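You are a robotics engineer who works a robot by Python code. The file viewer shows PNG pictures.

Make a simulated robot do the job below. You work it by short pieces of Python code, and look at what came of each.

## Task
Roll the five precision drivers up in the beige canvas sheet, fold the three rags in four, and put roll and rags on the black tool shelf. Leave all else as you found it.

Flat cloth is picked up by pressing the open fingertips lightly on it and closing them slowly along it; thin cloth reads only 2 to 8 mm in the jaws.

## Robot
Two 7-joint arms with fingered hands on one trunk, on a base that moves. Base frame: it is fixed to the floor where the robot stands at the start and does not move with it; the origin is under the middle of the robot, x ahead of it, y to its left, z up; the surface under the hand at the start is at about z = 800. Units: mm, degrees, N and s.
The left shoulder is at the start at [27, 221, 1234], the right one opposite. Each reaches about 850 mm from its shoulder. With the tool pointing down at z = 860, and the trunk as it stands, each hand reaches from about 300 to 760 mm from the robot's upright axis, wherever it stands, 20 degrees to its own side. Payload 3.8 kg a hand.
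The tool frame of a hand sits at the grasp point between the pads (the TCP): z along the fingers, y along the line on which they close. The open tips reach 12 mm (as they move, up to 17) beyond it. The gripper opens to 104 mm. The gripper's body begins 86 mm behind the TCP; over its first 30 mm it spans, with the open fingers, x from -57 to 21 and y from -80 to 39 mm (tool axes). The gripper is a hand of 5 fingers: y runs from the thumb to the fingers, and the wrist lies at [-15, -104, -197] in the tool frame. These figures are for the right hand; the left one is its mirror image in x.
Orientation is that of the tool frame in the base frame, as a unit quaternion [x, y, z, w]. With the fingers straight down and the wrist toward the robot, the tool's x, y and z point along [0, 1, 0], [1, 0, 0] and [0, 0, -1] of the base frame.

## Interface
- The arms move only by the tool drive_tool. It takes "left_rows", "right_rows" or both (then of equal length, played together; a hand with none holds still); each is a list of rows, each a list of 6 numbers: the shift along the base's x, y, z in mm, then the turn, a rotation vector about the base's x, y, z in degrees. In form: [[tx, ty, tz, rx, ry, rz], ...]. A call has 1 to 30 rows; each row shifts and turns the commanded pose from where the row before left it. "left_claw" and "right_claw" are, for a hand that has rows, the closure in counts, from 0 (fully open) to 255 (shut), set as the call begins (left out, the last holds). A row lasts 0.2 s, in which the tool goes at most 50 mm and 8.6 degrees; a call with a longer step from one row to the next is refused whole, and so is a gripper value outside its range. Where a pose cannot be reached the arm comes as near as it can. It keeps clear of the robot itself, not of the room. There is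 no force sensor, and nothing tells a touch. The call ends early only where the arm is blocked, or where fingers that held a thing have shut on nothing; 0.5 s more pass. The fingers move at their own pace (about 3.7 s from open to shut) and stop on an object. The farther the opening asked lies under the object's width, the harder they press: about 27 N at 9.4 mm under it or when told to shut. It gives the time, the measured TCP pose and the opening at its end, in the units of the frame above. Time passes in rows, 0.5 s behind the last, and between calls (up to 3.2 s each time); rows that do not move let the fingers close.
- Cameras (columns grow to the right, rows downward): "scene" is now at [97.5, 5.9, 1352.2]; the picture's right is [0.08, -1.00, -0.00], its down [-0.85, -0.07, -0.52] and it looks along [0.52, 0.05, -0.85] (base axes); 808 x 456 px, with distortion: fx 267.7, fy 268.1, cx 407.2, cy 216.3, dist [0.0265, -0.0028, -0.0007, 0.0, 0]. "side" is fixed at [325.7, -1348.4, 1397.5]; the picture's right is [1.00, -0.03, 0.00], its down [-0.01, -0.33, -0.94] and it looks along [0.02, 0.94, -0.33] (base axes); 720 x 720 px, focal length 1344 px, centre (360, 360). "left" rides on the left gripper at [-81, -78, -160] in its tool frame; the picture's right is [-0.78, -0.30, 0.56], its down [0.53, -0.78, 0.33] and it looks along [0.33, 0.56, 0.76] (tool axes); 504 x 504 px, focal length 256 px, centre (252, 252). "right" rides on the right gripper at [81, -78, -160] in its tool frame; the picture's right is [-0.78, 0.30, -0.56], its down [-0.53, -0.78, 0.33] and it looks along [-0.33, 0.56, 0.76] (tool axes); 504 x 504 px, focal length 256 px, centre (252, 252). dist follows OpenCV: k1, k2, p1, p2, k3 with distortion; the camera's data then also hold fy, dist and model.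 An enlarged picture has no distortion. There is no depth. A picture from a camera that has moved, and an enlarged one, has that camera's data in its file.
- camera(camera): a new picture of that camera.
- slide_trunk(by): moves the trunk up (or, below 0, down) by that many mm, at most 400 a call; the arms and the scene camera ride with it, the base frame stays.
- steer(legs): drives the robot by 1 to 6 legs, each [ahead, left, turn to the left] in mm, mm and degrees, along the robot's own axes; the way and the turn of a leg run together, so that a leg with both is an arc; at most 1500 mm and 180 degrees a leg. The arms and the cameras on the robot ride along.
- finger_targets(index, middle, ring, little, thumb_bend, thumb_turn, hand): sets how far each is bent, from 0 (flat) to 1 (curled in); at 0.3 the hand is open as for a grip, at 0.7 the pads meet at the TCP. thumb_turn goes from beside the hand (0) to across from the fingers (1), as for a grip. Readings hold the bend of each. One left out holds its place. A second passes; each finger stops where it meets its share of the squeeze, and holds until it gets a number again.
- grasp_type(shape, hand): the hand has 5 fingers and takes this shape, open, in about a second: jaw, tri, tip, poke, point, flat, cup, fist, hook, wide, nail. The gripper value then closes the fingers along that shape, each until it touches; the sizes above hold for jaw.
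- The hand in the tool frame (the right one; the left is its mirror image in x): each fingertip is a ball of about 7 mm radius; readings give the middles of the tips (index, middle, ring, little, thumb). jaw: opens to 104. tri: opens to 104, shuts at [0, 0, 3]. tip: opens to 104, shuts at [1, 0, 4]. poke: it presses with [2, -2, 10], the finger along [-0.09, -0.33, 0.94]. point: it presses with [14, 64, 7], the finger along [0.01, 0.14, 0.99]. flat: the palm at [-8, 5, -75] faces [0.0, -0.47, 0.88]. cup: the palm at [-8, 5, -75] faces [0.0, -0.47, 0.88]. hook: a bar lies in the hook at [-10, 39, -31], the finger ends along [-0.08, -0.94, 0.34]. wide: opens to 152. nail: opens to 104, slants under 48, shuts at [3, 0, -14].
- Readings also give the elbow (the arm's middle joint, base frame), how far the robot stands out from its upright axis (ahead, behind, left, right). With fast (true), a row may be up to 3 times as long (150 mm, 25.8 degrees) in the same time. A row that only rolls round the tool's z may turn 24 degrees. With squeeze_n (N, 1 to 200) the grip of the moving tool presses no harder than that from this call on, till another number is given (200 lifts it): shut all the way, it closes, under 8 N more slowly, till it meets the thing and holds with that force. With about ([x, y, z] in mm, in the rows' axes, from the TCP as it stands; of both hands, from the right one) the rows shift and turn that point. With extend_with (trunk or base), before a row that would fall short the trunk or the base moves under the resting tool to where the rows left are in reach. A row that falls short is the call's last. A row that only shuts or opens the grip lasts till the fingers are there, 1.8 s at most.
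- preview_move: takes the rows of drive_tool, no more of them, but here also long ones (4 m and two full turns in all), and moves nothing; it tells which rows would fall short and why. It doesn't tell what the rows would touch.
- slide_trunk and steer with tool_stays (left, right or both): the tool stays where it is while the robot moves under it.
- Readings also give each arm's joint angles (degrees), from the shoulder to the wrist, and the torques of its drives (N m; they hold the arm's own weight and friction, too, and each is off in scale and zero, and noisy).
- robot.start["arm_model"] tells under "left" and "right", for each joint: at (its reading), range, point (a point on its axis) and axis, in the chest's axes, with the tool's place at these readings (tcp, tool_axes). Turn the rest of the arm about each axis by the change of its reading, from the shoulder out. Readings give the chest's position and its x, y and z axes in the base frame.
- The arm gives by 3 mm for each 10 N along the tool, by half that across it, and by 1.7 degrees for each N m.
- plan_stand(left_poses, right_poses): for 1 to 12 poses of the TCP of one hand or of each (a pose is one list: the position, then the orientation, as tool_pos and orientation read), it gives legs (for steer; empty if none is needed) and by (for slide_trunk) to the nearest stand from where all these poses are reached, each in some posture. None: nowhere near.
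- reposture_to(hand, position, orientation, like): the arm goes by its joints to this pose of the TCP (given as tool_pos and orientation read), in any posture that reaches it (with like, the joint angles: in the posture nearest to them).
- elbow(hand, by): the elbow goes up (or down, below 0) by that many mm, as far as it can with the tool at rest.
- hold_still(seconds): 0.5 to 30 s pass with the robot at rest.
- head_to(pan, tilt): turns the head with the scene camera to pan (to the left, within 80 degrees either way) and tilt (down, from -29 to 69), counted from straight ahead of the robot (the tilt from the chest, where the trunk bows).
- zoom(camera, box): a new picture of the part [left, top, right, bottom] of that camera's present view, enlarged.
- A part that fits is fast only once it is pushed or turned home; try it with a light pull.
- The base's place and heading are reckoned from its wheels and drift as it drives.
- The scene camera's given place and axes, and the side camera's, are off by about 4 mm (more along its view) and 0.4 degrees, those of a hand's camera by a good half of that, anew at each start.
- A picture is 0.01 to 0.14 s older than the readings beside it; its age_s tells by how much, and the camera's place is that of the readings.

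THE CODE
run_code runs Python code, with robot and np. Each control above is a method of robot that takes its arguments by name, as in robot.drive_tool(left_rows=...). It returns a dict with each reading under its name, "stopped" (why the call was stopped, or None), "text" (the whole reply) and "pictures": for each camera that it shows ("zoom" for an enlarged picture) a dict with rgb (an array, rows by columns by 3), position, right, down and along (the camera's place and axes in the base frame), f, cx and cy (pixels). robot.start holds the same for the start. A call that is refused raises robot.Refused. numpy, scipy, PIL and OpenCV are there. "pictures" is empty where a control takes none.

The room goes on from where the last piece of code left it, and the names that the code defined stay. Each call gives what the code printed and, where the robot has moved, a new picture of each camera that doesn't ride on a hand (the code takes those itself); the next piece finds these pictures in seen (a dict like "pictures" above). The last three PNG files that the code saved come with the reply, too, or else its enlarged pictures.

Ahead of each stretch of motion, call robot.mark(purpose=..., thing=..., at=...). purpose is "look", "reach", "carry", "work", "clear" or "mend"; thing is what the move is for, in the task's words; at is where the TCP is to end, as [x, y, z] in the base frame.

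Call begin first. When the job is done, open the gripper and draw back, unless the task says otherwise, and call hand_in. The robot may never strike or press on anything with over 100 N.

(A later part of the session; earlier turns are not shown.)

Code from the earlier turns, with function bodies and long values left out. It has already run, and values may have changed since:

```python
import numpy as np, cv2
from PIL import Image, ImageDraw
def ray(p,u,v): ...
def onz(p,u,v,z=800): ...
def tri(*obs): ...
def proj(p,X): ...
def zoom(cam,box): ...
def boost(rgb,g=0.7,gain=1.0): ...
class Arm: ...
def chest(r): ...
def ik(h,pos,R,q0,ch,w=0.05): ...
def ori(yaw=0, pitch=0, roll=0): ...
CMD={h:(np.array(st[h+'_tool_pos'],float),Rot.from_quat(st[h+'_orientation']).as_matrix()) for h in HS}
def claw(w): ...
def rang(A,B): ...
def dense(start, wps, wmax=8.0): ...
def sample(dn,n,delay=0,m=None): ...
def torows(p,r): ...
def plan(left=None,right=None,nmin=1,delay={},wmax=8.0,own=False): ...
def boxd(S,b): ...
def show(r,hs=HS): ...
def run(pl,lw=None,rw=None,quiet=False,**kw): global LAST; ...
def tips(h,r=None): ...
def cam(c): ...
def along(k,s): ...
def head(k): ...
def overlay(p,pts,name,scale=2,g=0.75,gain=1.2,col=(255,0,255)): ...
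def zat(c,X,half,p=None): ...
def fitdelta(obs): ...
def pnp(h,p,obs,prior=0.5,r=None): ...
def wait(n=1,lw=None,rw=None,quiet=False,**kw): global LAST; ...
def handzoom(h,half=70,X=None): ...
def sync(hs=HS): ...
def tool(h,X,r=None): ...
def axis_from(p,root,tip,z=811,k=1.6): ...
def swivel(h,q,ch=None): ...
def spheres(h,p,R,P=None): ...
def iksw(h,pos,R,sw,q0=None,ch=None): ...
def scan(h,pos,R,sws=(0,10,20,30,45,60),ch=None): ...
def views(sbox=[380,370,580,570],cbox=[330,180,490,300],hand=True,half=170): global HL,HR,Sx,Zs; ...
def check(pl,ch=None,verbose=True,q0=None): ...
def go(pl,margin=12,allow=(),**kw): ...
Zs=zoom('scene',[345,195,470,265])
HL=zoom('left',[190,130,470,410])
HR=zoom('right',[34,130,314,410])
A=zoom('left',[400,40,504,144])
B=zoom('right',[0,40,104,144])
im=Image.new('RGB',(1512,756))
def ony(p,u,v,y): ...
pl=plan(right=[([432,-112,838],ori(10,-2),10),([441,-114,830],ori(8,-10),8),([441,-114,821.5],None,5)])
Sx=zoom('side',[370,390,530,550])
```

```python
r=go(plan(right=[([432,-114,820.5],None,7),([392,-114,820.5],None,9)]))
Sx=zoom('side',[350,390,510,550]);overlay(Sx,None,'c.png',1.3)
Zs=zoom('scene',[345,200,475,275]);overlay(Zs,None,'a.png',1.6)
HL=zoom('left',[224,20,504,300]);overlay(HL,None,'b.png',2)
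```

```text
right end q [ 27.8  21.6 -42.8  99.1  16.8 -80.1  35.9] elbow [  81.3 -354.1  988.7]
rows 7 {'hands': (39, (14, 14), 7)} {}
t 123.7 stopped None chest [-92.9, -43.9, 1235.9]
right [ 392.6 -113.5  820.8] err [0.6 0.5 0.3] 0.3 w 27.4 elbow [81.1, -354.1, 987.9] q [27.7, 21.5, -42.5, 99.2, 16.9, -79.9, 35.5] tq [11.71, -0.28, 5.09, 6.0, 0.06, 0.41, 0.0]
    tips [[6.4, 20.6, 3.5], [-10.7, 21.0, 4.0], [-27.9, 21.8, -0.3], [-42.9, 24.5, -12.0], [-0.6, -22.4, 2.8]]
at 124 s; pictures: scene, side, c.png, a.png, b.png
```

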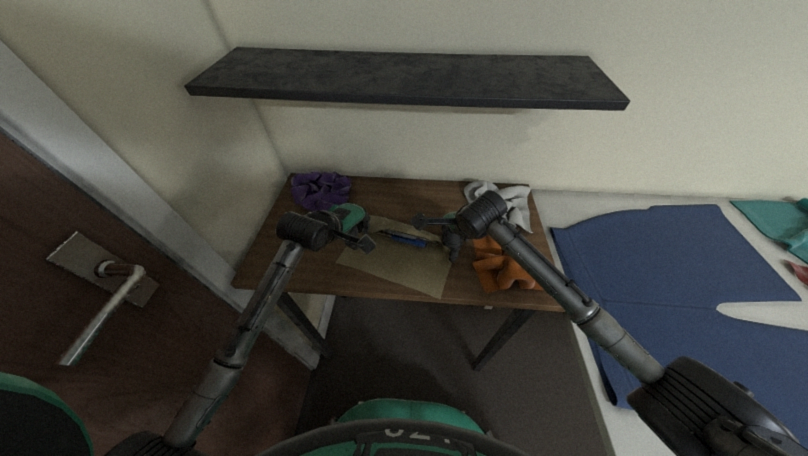

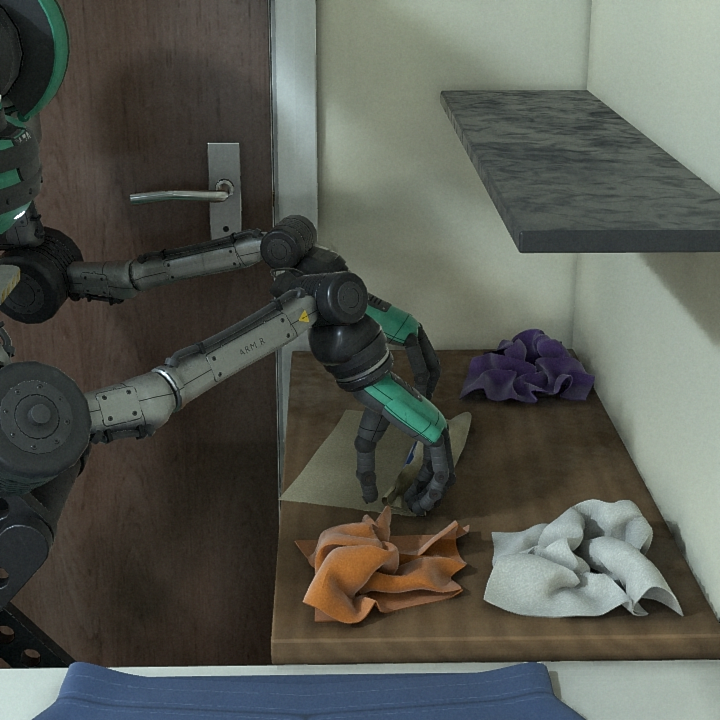

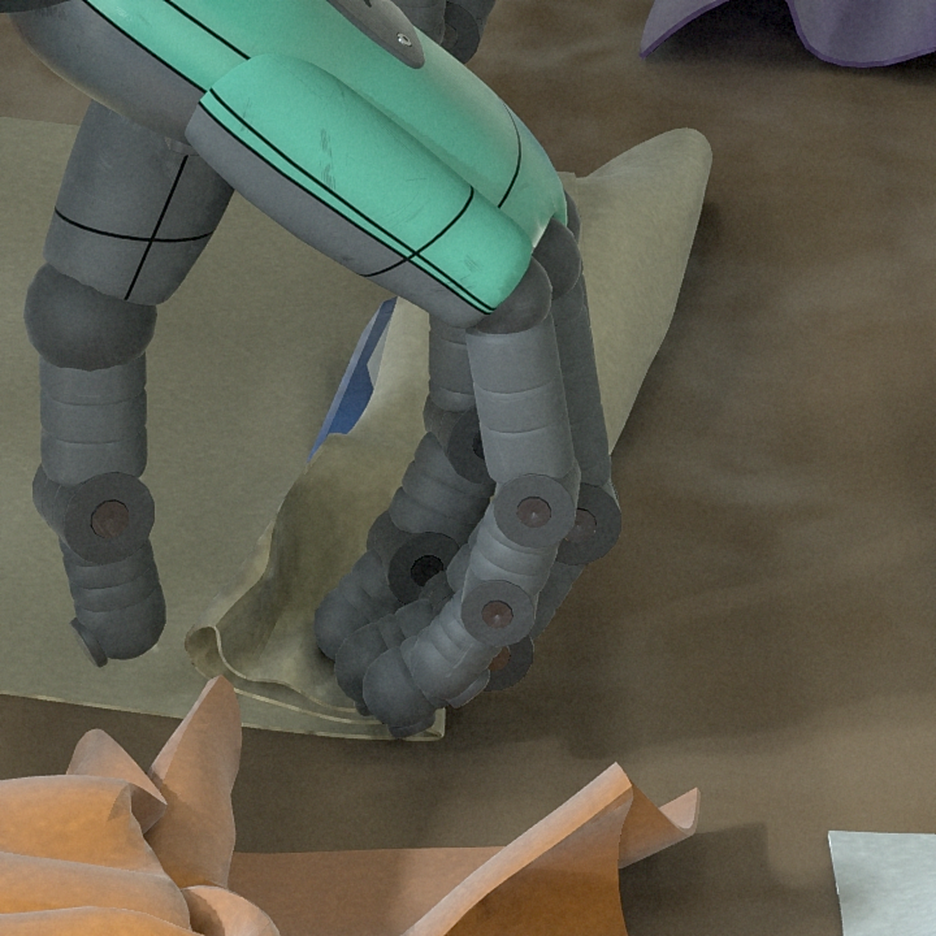

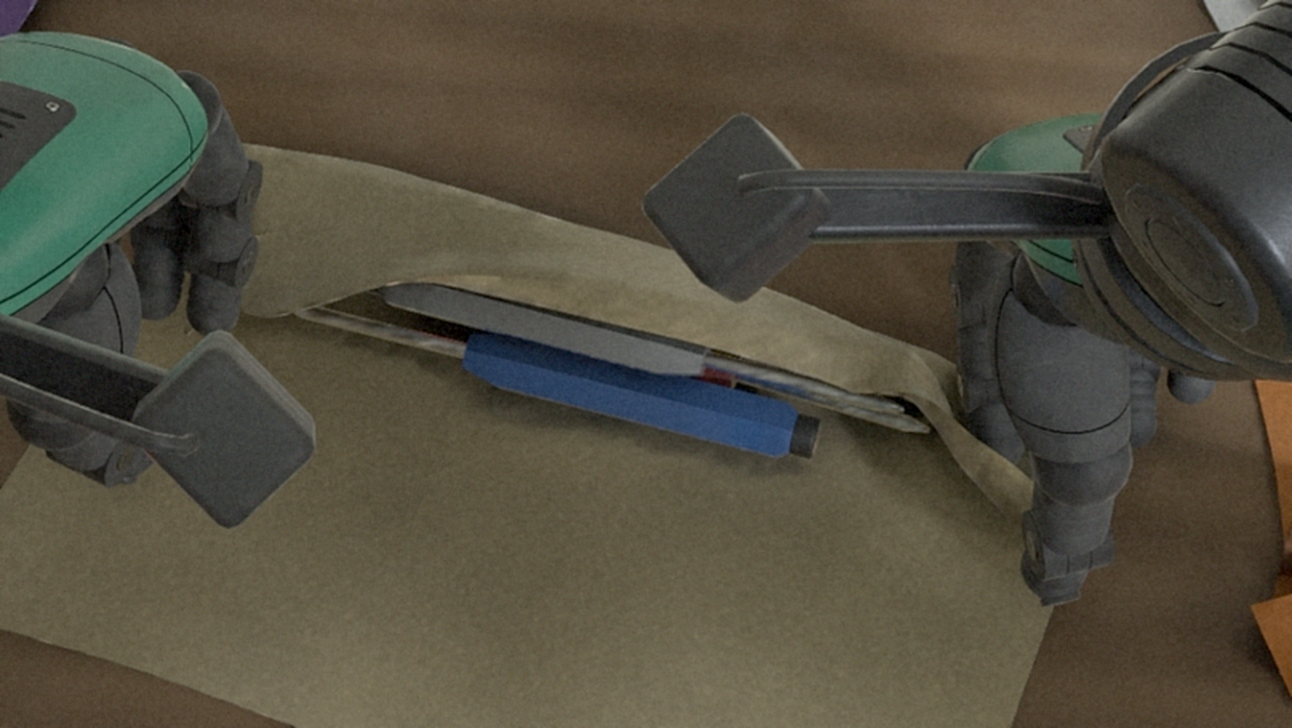

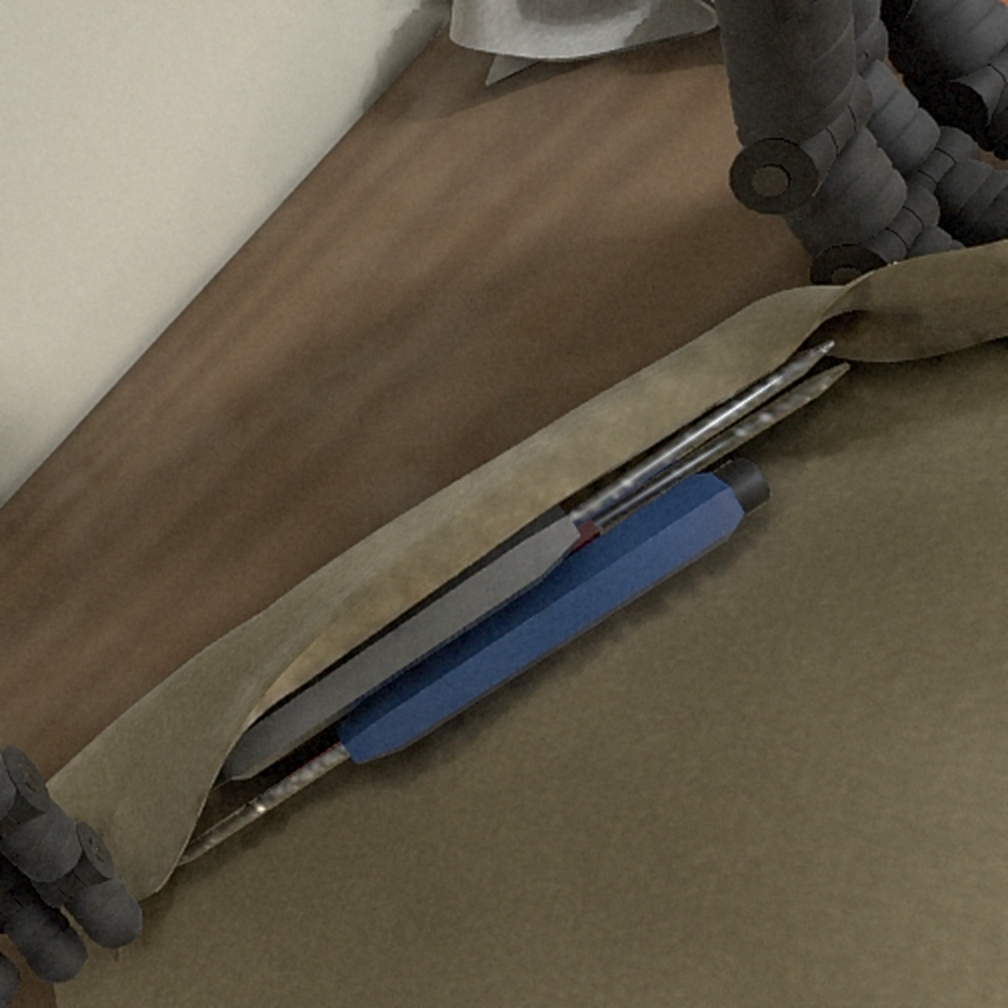

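```python
robot.mark(purpose='mend',thing='beige canvas sheet, square again',at=[446,-114,850])
r=go(plan(right=[([446,-114,820.5],None,10)]),quiet=True)
pl=plan(right=[([448,-114,836],None,12),([475,-80,866],ori(22,-8),20)],left=[([400,112,846],None,12),([372,135,858],ori(-14,3),20)])
r=go(pl)
Sx=zoom('side',[380,390,520,530]);overlay(Sx,None,'c.png',1.5)
Zs=zoom('scene',[335,200,485,290]);overlay(Zs,None,'a.png',1.6)
HR=zoom('right',[0,40,340,380]);overlay(HR,None,'b.png',2)
```

```text
right end q [ 35.1  16.8 -41.9  86.   18.9 -76.4  31.2] elbow [ 114.7 -330.9 1002.4]
rows 7 {'hands': (39, (14, 14), 0)} {}
left end q [  0.3  17.7  -8.8 118.8  16.1 -71.9   3.1] elbow [-39.2 261.6 953.7]
right end q [ 43.4  13.8 -43.3  80.8  27.4 -74.9  17.5] elbow [ 147.6 -315.  1027.4]
rows 6 {'right shelf': (38, 11, 6)} {'q2': (np.float64(13.4), 0)}
t 127.2 stopped None chest [-93.3, -43.8, 1236.6]
left [371.6 135.6 857.8] err [-0.4  0.6 -0.2] 0.2 w 28.6 elbow [-40.0, 263.1, 953.9] q [0.2, 17.9, -8.8, 119.1, 16.0, -71.9, 3.4] tq [7.31, 2.52, 2.33, 6.77, 0.02, 0.68, -0.02]
    tips [[-5.4, 21.2, 3.6], [11.4, 20.7, 3.6], [28.2, 22.2, 0.2], [43.0, 22.9, -11.5], [-0.2, -21.5, 2.6]]
right [475.5 -80.2 865.6] err [ 0.5 -0.2 -0.4] 0.3 w 26.4 elbow [148.0, -315.2, 1027.0] q [43.3, 13.7, -43.0, 80.7, 27.7, -75.0, 17.1] tq [15.43, -2.53, 6.01, 5.86, -0.09, 0.77, 0.11]
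    tips [[5.6, 21.7, 5.2], [-10.7, 21.0, 4.0], [-27.9, 21.8, -0.3], [-42.9, 24.5, -12.0], [-0.6, -22.4, 2.8]]
at 128 s; pictures: scene, side, c.png, a.png, b.png
```

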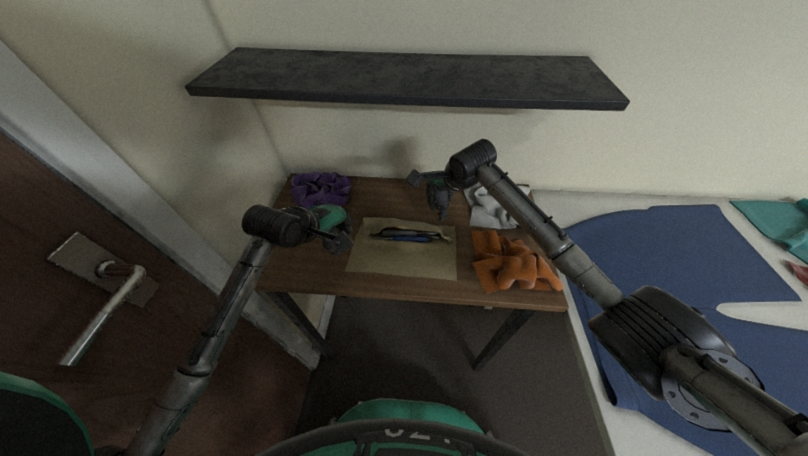

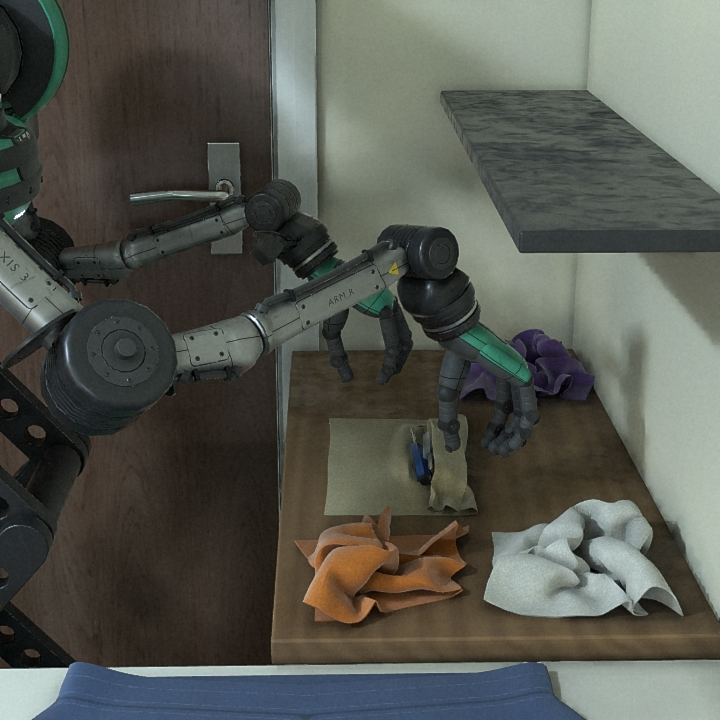

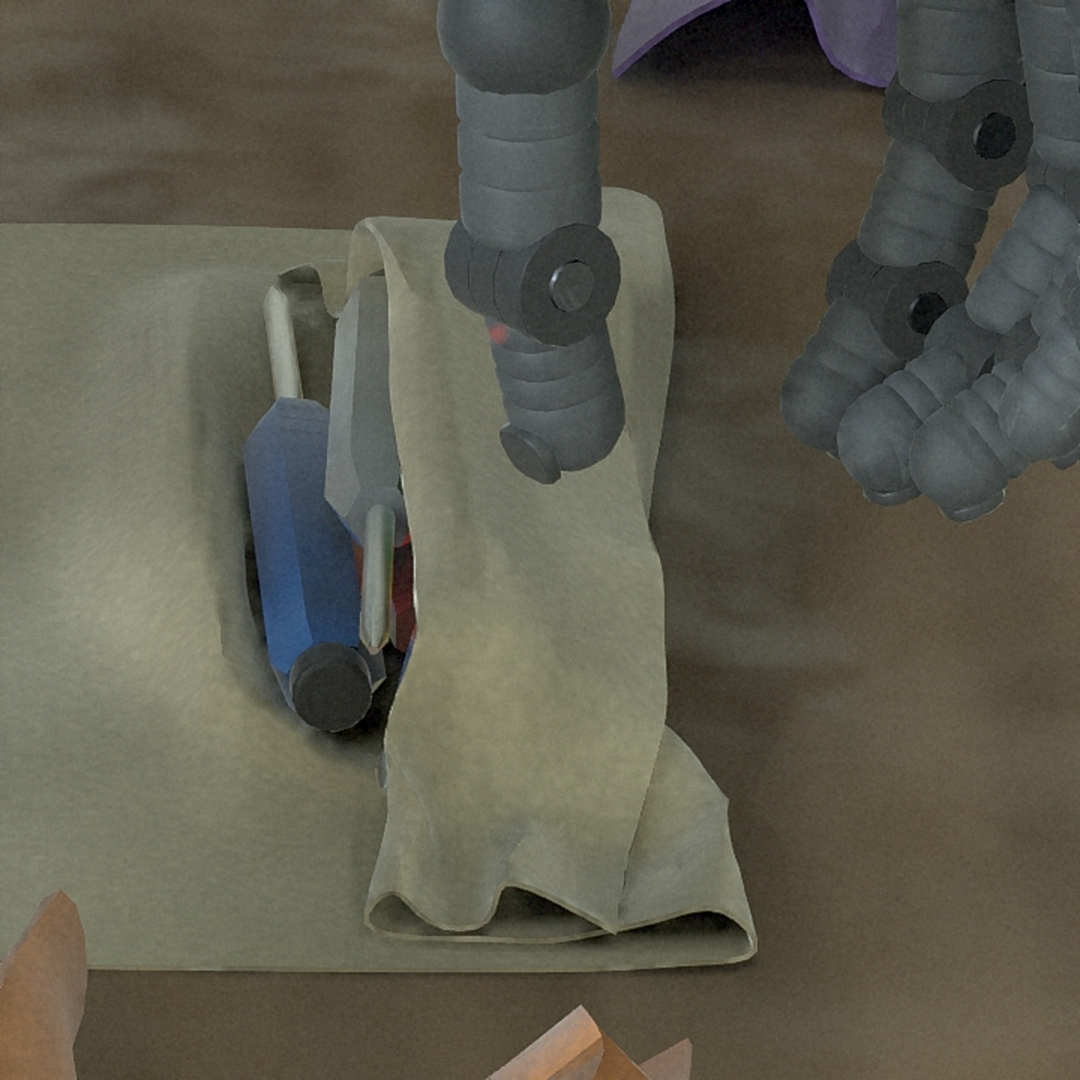

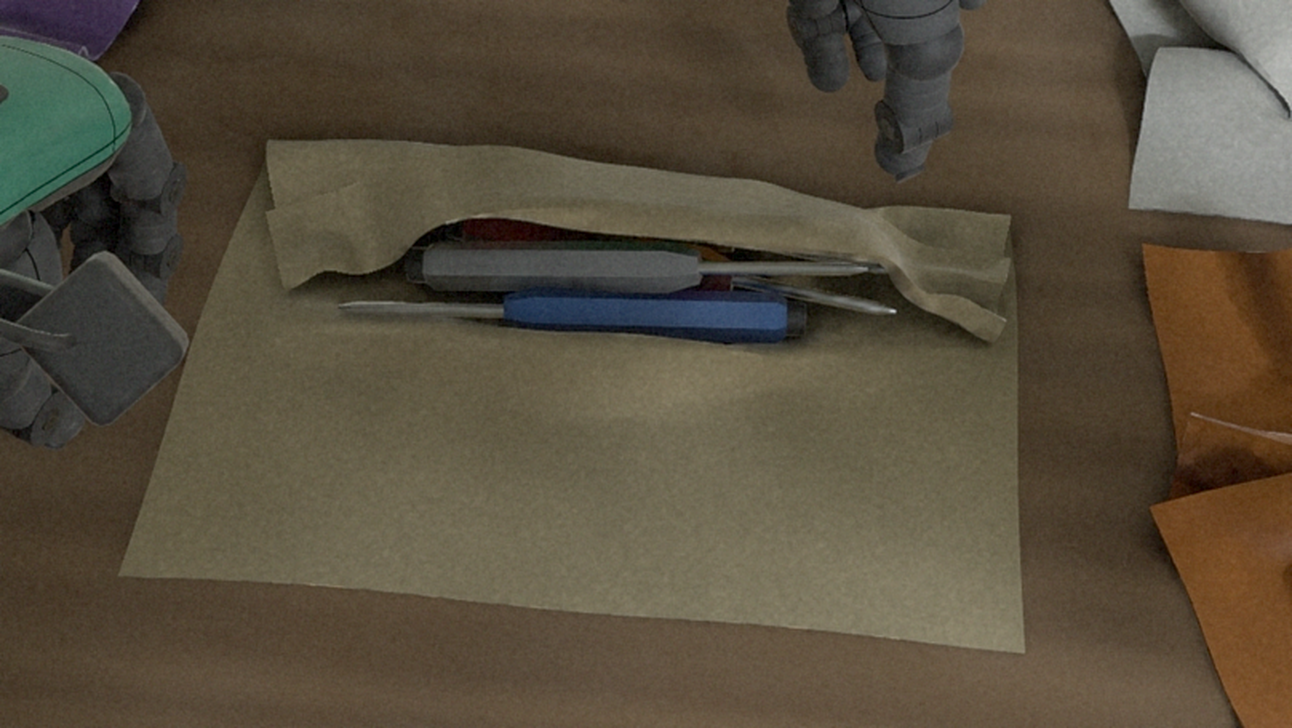

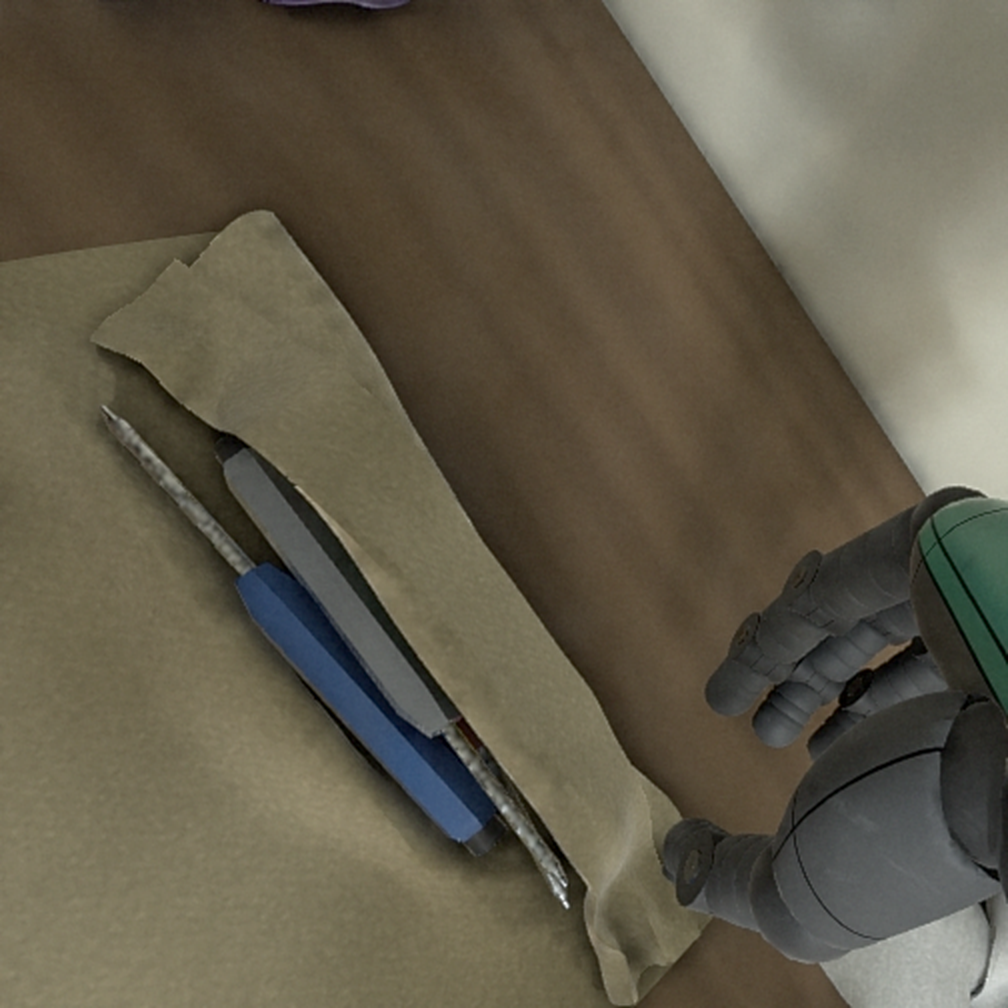

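```python
k=1.6
DR=np.array([-2.5,3.0,-5.5]);DL=np.array([-1.5,9.0,-4.0])  # true = told + D
def fixed(p,Dl):
    q=dict(p);q['position']=np.array(p['position'])+Dl;return q
HRc=fixed(HR,DR)
print('L flap corner',tri((Zs,268/k,210/k),(HRc,177/2,261/2)))
print('L fold',tri((Zs,267/k,140/k),(HRc,265/2,212/2)))
print('L ridge',tri((Zs,288/k,288/k),(HRc,92/2,340/2)))
print('L flap edge',onz(Zs,358/k,183/k,808))
print('R fold',tri((Zs,1010/k,215/k),(Sx,745/1.5,920/1.5)))
print('R hump',tri((Zs,1005/k,258/k),(Sx,510/1.5,886/1.5)))
print('R ridge',tri((Zs,1003/k,322/k),(Sx,385/1.5,893/1.5)))
print('R corner',ony(Sx,616/1.5,933/1.5,-124),'edge',ony(Sx,640/1.5,830/1.5,-100),'fold',ony(Sx,728/1.5,810/1.5,-98))
print('near corners',onz(Zs,120/k,575/k,799),onz(Zs,1025/k,652/k,799))
print('blue butt',tri((Zs,806/k,321/k),(Sx,332/1.5,688/1.5)),'grey tip',tri((Zs,870/k,269/k),(Sx,375/1.5,650/1.5)),'blue tip',onz(Zs,338/k,305/k,807))
```

```text
L flap corner (array([460.8, 116.9, 803. ]), [0.0, 0.0])
L fold (array([488.9, 122.2, 805.1]), [0.0, 0.0])
L ridge (array([431.9, 105.4, 800.1]), [0.1, 0.1])
L flap edge [470.4  87.9 808. ]
R fold (array([ 475.5, -126.7,  804.4]), [0.2, 0.2])
R hump (array([ 447.9, -123.9,  810.9]), [4.1, 4.1])
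R ridge (array([ 429.2, -122.6,  807.3]), [0.9, 0.9])
R corner [ 458.8 -124.   801.2] edge [ 464.2 -100.   804.6] fold [476.1 -98.  806.4]
near corners [326.3 136.  799. ] [ 321.6 -126.   799. ]
blue butt (array([425.8, -60.9, 807.8]), [0.1, 0.1]) grey tip (array([432.1, -80. , 823.9]), [2.7, 2.7]) blue tip [421.5  86.6 807. ]
at 128 s; pictures: none, as the robot has not moved
```

```python
robot.mark(purpose='mend',thing='folded-back strip of the canvas flap',at=[465,-114,830])
pl=plan(right=[([468,-108,848],ori(16,-2),15),([465,-113.5,830],ori(14,1),8)],left=[([440,108,852],None,25),([468,95,830],ori(-14,1),10)])
r=go(pl,lw=8,rw=3,squeeze_n=15)
print(tips('left')[[0,1,4]],tips('right')[[0,1,4]])
def feet(h,z=808):
    T=tips(h)[[0,1,4]].copy();T[:,2]=z;return T
HL=handzoom('left',60);HR=handzoom('right',60)
overlay(HL,feet('left'),'a.png',2);overlay(HR,feet('right'),'b.png',2)
Sx=zoom('side',[400,420,520,540]);overlay(Sx,feet('right')+DR,'c.png',1.3)
```

```text
left end q [ 19.6  10.1 -15.5  92.8  12.6 -67.6   2.6] elbow [ 54.6 220.5 964.9]
right end q [ 31.9  20.3 -41.6  90.2  16.7 -64.7  27.6] elbow [  99.4 -348.3  998.4]
rows 8 {'right shelf': (42, 11, 1), 'hands': (29, (14, 14), 8)} {'q2': (np.float64(10.1), 8)}
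t 130.0 stopped None chest [-93.4, -43.9, 1236.5]
left [468.4  95.5 830.7] err [0.4 0.5 0.7] 0.1 w 5.4 elbow [58.1, 233.9, 969.1] q [20.5, 13.1, -18.2, 93.0, 14.4, -67.1, 5.3] tq [11.11, 0.73, 2.5, 7.3, -0.03, 0.78, -0.04]
    tips [[-6.2, 11.6, 3.9], [10.2, 11.0, 3.8], [27.6, 12.7, 0.7], [42.3, 14.4, -11.5], [0.3, -12.4, 3.2]]
right [ 465.1 -113.2  829.1] err [ 0.1  0.3 -0.9] 0.3 w 4.8 elbow [99.1, -348.0, 997.9] q [31.9, 20.3, -41.7, 90.2, 16.6, -64.6, 27.4] tq [13.62, -0.07, 5.71, 7.04, -0.19, 0.81, 0.05]
    tips [[6.0, 6.7, 3.3], [-10.9, 5.4, 0.8], [-28.1, 9.0, -0.2], [-42.8, 11.6, -12.2], [0.3, -2.1, 0.1]]
[[478.2  86.7 827. ]
 [481.6 102.7 827.1]
 [456.5  98.8 827.3]] [[ 470.2 -105.7  825.9]
 [ 473.  -122.4  828.4]
 [ 463.  -113.4  829. ]]
at 130 s; pictures: scene, side, a.png, b.png, c.png
```

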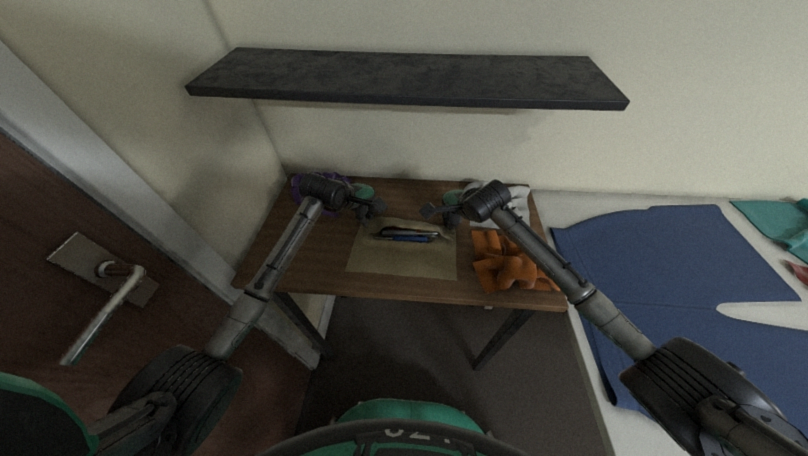

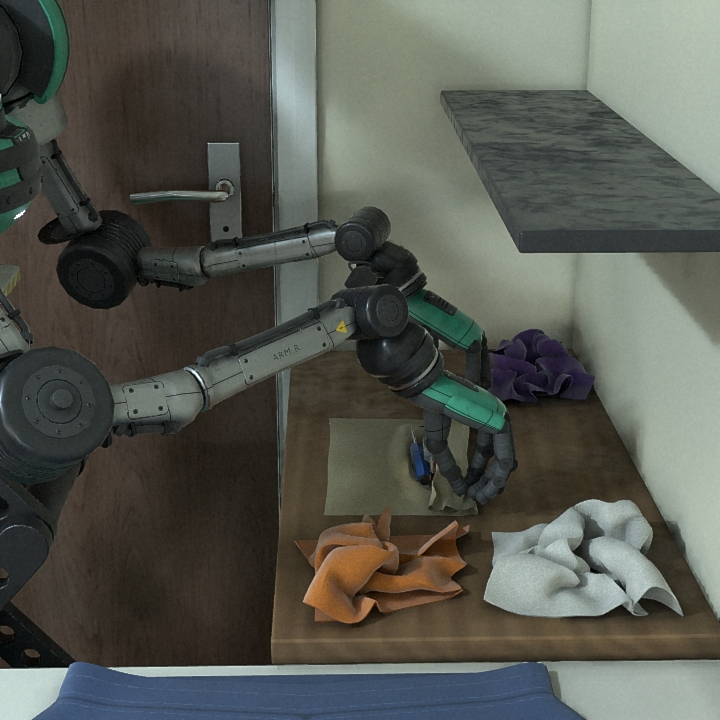

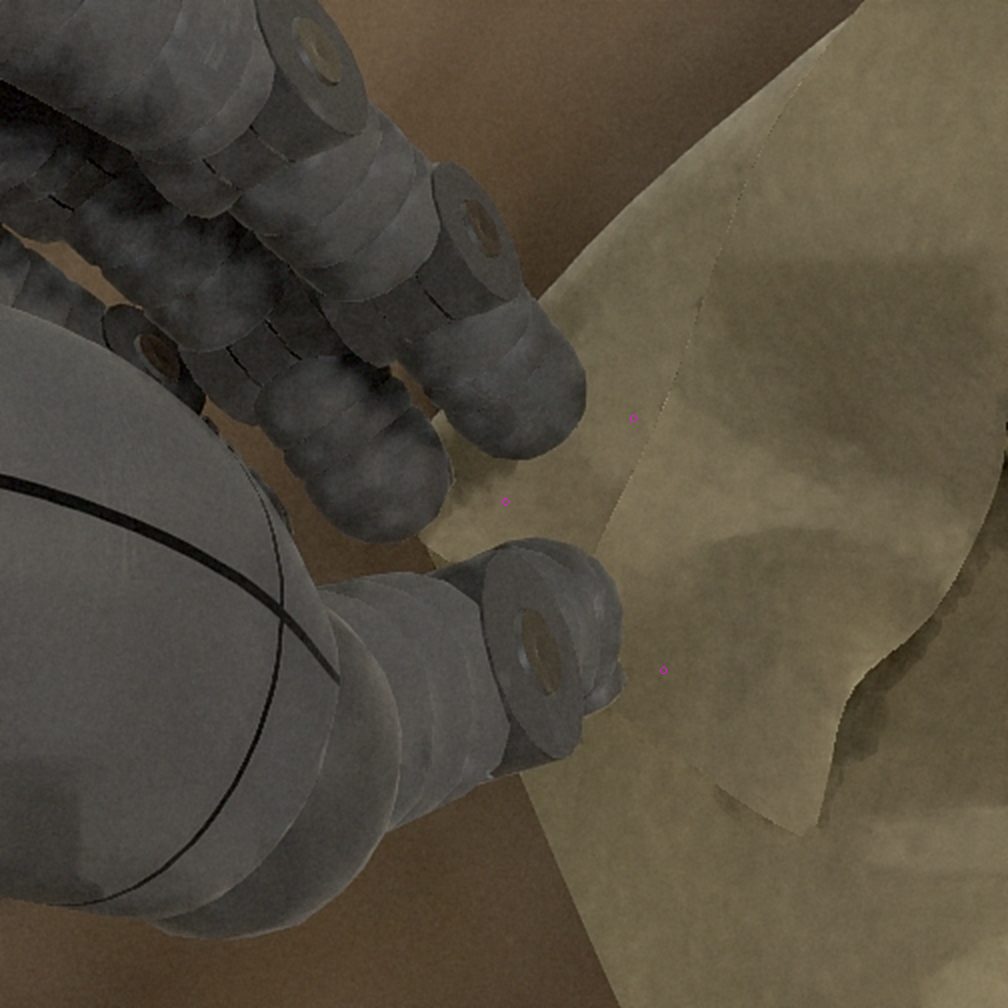

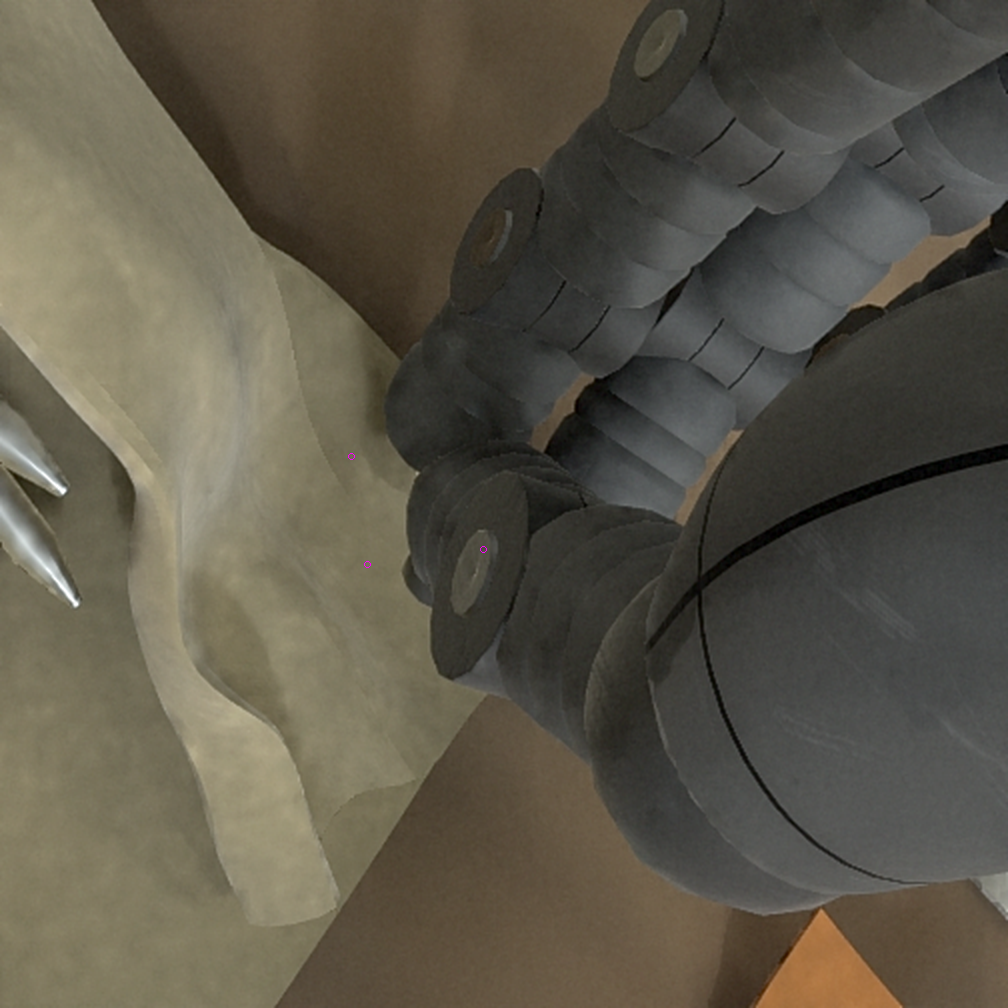

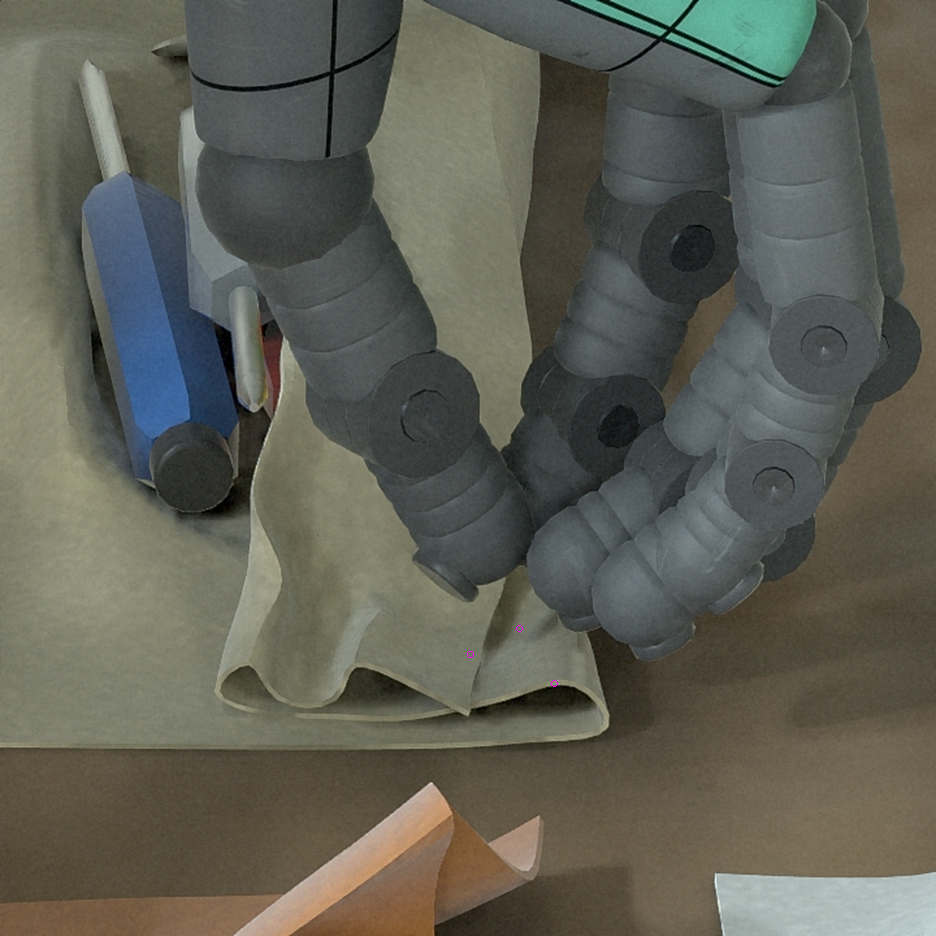

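```python
pR=np.array([464,-113.5,816.8]);pL=np.array([469.5,95,816.8])
r=go(plan(right=[(pR,None,6)],left=[(pL,None,6)]))
uR=ori(14)[:,1];uL=ori(-14)[:,1]
robot.mark(purpose='work',thing='spread the canvas flap forward over the drivers',at=[float(x) for x in pR-uR*15])
r=go(plan(right=[(pR-uR*14,None,2.8)],left=[(pL-uL*13,None,2.8)]),lw=32,rw=32)
Sx=zoom('side',[380,400,520,540]);overlay(Sx,None,'c.png',1.3)
Zs=zoom('scene',[335,200,485,290]);overlay(Zs,None,'a.png',1.6)
HL=handzoom('left',90);HR=handzoom('right',90)
im=Image.new('RGB',(1612,806));im.paste(overlay(HL,None,None,1.6),(0,0));im.paste(overlay(HR,None,None,1.6),(806,0));im.save('b.png')
```

```text
left end q [ 20.2  12.7 -18.5  90.7  14.2 -64.8   5.1] elbow [ 56.7 232.1 967.8]
right end q [ 31.2  20.  -42.   88.7  16.  -62.8  27.7] elbow [  96.4 -346.7  995.9]
rows 4 {'hands': (29, (14, 14), 4)} {'q2': (np.float64(12.7), 4)}
t 131.3 stopped None chest [-94.1, -43.9, 1236.6]
left [468.9  95.5 818.2] err [-0.6  0.5  1.4] 0.2 w 6.1 elbow [56.0, 233.0, 967.9] q [20.1, 12.8, -18.4, 91.1, 14.2, -64.9, 5.0] tq [10.33, 0.79, 1.95, 6.22, -0.01, 0.45, -0.04]
    tips [[-6.2, 11.6, 3.9], [10.2, 11.0, 3.8], [27.6, 12.7, 0.7], [42.3, 14.4, -11.5], [0.3, -11.1, 3.1]]
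right [ 464.8 -113.3  817.8] err [0.8 0.2 1. ] 0.3 w 3.9 elbow [97.0, -347.2, 996.0] q [31.3, 20.0, -42.0, 88.7, 16.0, -62.9, 27.4] tq [12.09, -0.81, 5.03, 5.28, -0.05, 0.49, -0.04]
    tips [[6.1, 8.5, 4.6], [-11.1, 8.8, 3.5], [-28.1, 9.0, -0.2], [-42.8, 11.6, -12.2], [-0.1, -9.1, 2.6]]
left end q [ 17.9  13.6 -18.1  93.7  14.2 -65.4   5.4] elbow [ 45.  236.7 964.7]
right end q [ 29.1  21.6 -41.8  92.1  15.5 -63.6  28.5] elbow [  86.1 -354.4  993. ]
rows 7 {'hands': (29, (14, 14), 0)} {'q2': (np.float64(12.6), 0)}
t 133.2 stopped None chest [-93.8, -43.7, 1236.5]
left [456.5  98.3 817.6] err [-0.4  0.2  0.8] 0.2 w 30.6 elbow [44.9, 236.8, 963.7] q [17.7, 13.7, -18.1, 94.2, 14.1, -65.5, 5.5] tq [10.8, 1.26, 2.23, 6.9, 0.05, 0.6, -0.04]
    tips [[-6.7, 23.1, 4.2], [10.8, 23.2, 4.0], [28.1, 22.8, -1.3], [43.3, 25.3, -12.2], [0.3, -22.4, 2.9]]
right [ 450.6 -117.1  818.3] err [ 0.2 -0.2  1.5] 0.3 w 31.0 elbow [87.1, -355.1, 993.0] q [29.1, 21.7, -41.7, 92.5, 15.6, -63.9, 28.3] tq [11.32, 0.39, 4.98, 4.58, -0.37, 0.48, -0.01]
    tips [[6.3, 23.5, 4.2], [-11.6, 23.2, 4.2], [-27.6, 24.0, 0.3], [-42.4, 25.1, -11.1], [0.0, -23.5, 3.0]]
at 133 s; pictures: scene, side, c.png, a.png, b.png
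```

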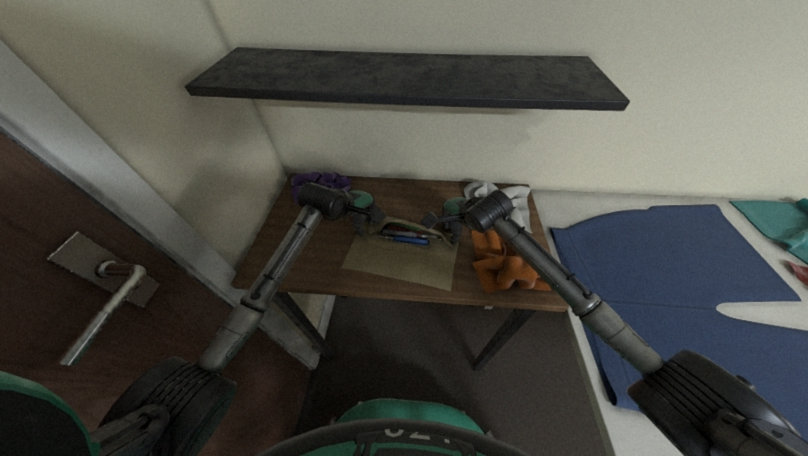

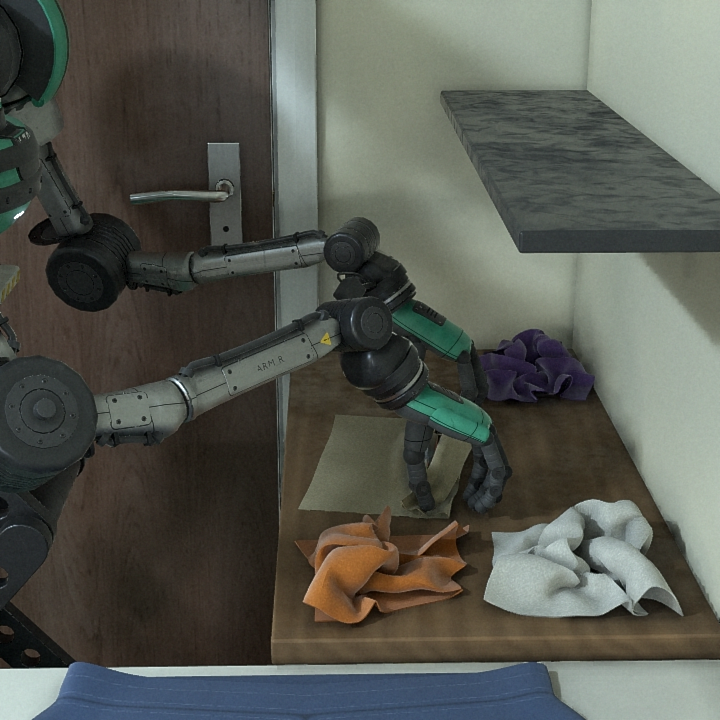

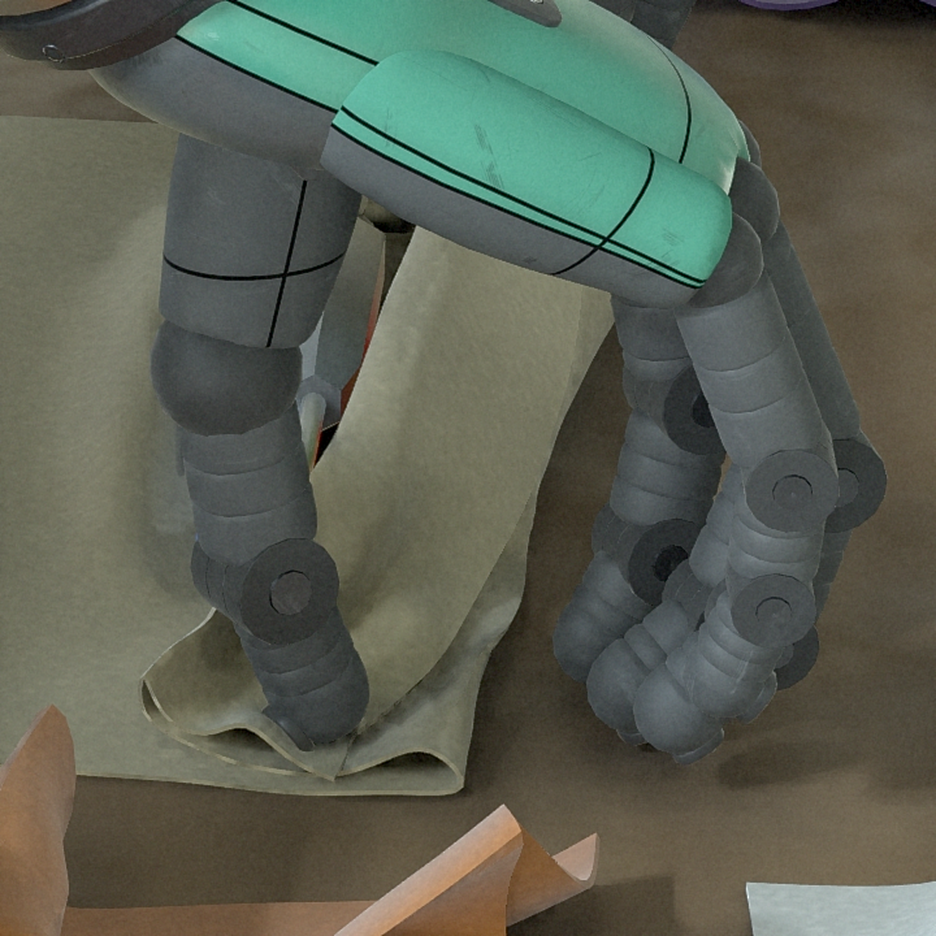

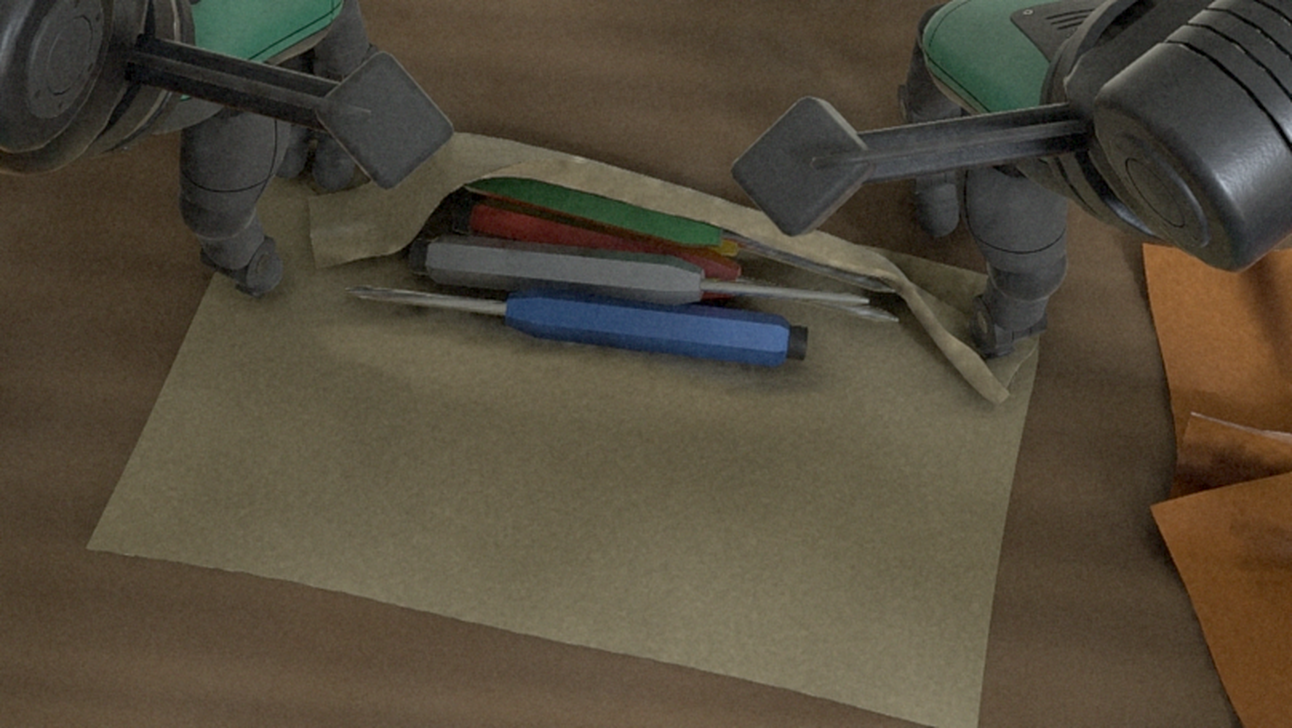

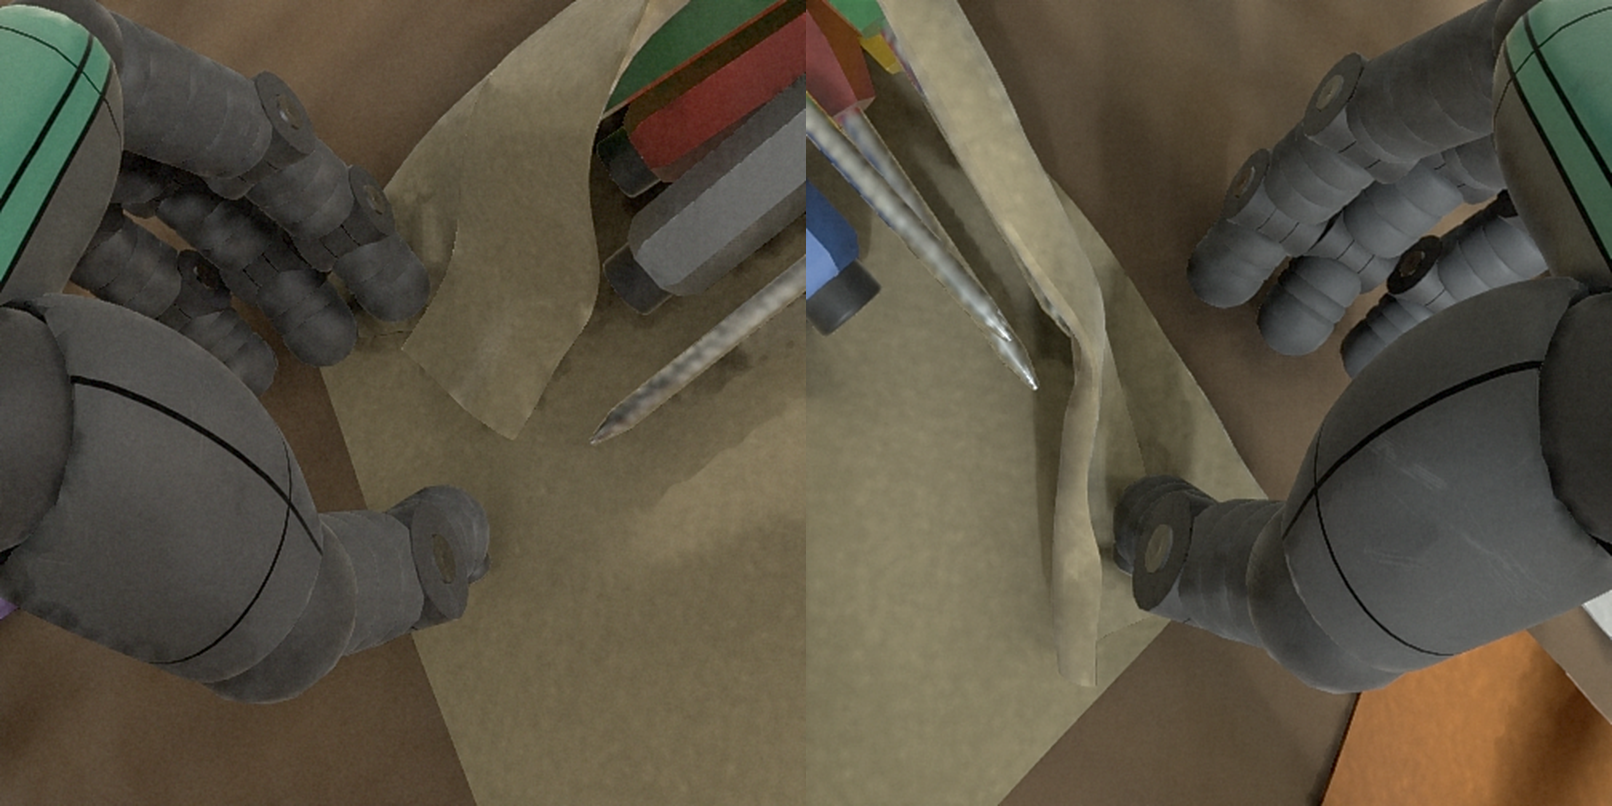

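```python
robot.mark(purpose='mend',thing='beige canvas sheet, square again',at=[485,-95,865])
p=CMD['right'][0]+uR*30
r=go(plan(right=[(p,None,8)]),quiet=True)
pl=plan(right=[(p+[2,0,18],None,12),([500,-125,862],ori(20,0),20)],left=[(CMD['left'][0]+[0,3,18],None,12),([440,135,862],ori(-10,0),20)])
r=go(pl)
Sx=zoom('side',[380,400,520,540]);overlay(Sx,None,'c.png',1.4)
Zs=zoom('scene',[335,200,485,290]);overlay(Zs,None,'a.png',1.6)
HL=zoom('left',[224,60,504,340]);HR=zoom('right',[0,90,280,370])
im=Image.new('RGB',(1612,806));im.paste(overlay(HL,None,None,1.6),(0,0));im.paste(overlay(HR,None,None,1.6),(806,0));im.save('b.png')
```

```text
right end q [ 33.6  18.  -42.   84.3  16.5 -61.7  26.4] elbow [ 107.2 -336.5 1000.1]
rows 5 {'hands': (31, (14, 14), 5)} {}
left end q [ 16.1  17.  -13.6 103.6  15.6 -74.6   7.7] elbow [ 36.2 255.6 966.3]
right end q [ 39.4  19.8 -39.8  83.7  27.  -65.2  16. ] elbow [ 128.8 -346.6 1020.2]
rows 5 {'hands': (31, (14, 14), 0), 'left lever': (29, 16, 5)} {'q2': (np.float64(13.6), 0)}
t 136.2 stopped None chest [-93.3, -43.8, 1236.4]
left [440.  134.9 862.4] err [ 0.  -0.1  0.4] 0.2 w 31.0 elbow [36.0, 256.9, 966.0] q [16.0, 17.2, -13.7, 103.9, 15.7, -74.6, 7.8] tq [10.63, 1.84, 2.36, 6.36, -0.14, 0.62, 0.03]
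    tips [[-6.2, 22.4, 3.5], [10.8, 23.2, 4.0], [28.1, 22.8, -1.3], [43.3, 25.3, -12.2], [-0.6, -24.3, 3.1]]
right [ 500.2 -125.4  861.8] err [ 0.2 -0.4 -0.2] 0.2 w 32.7 elbow [131.0, -349.0, 1022.2] q [39.8, 20.4, -40.7, 83.9, 27.3, -65.3, 16.8] tq [15.09, 0.19, 6.59, 6.36, -0.05, 0.82, 0.08]
    tips [[6.3, 23.5, 4.2], [-11.6, 23.2, 4.2], [-27.6, 24.0, 0.3], [-42.4, 25.1, -11.1], [-0.5, -23.9, 2.5]]
at 136 s; pictures: scene, side, c.png, a.png, b.png
```

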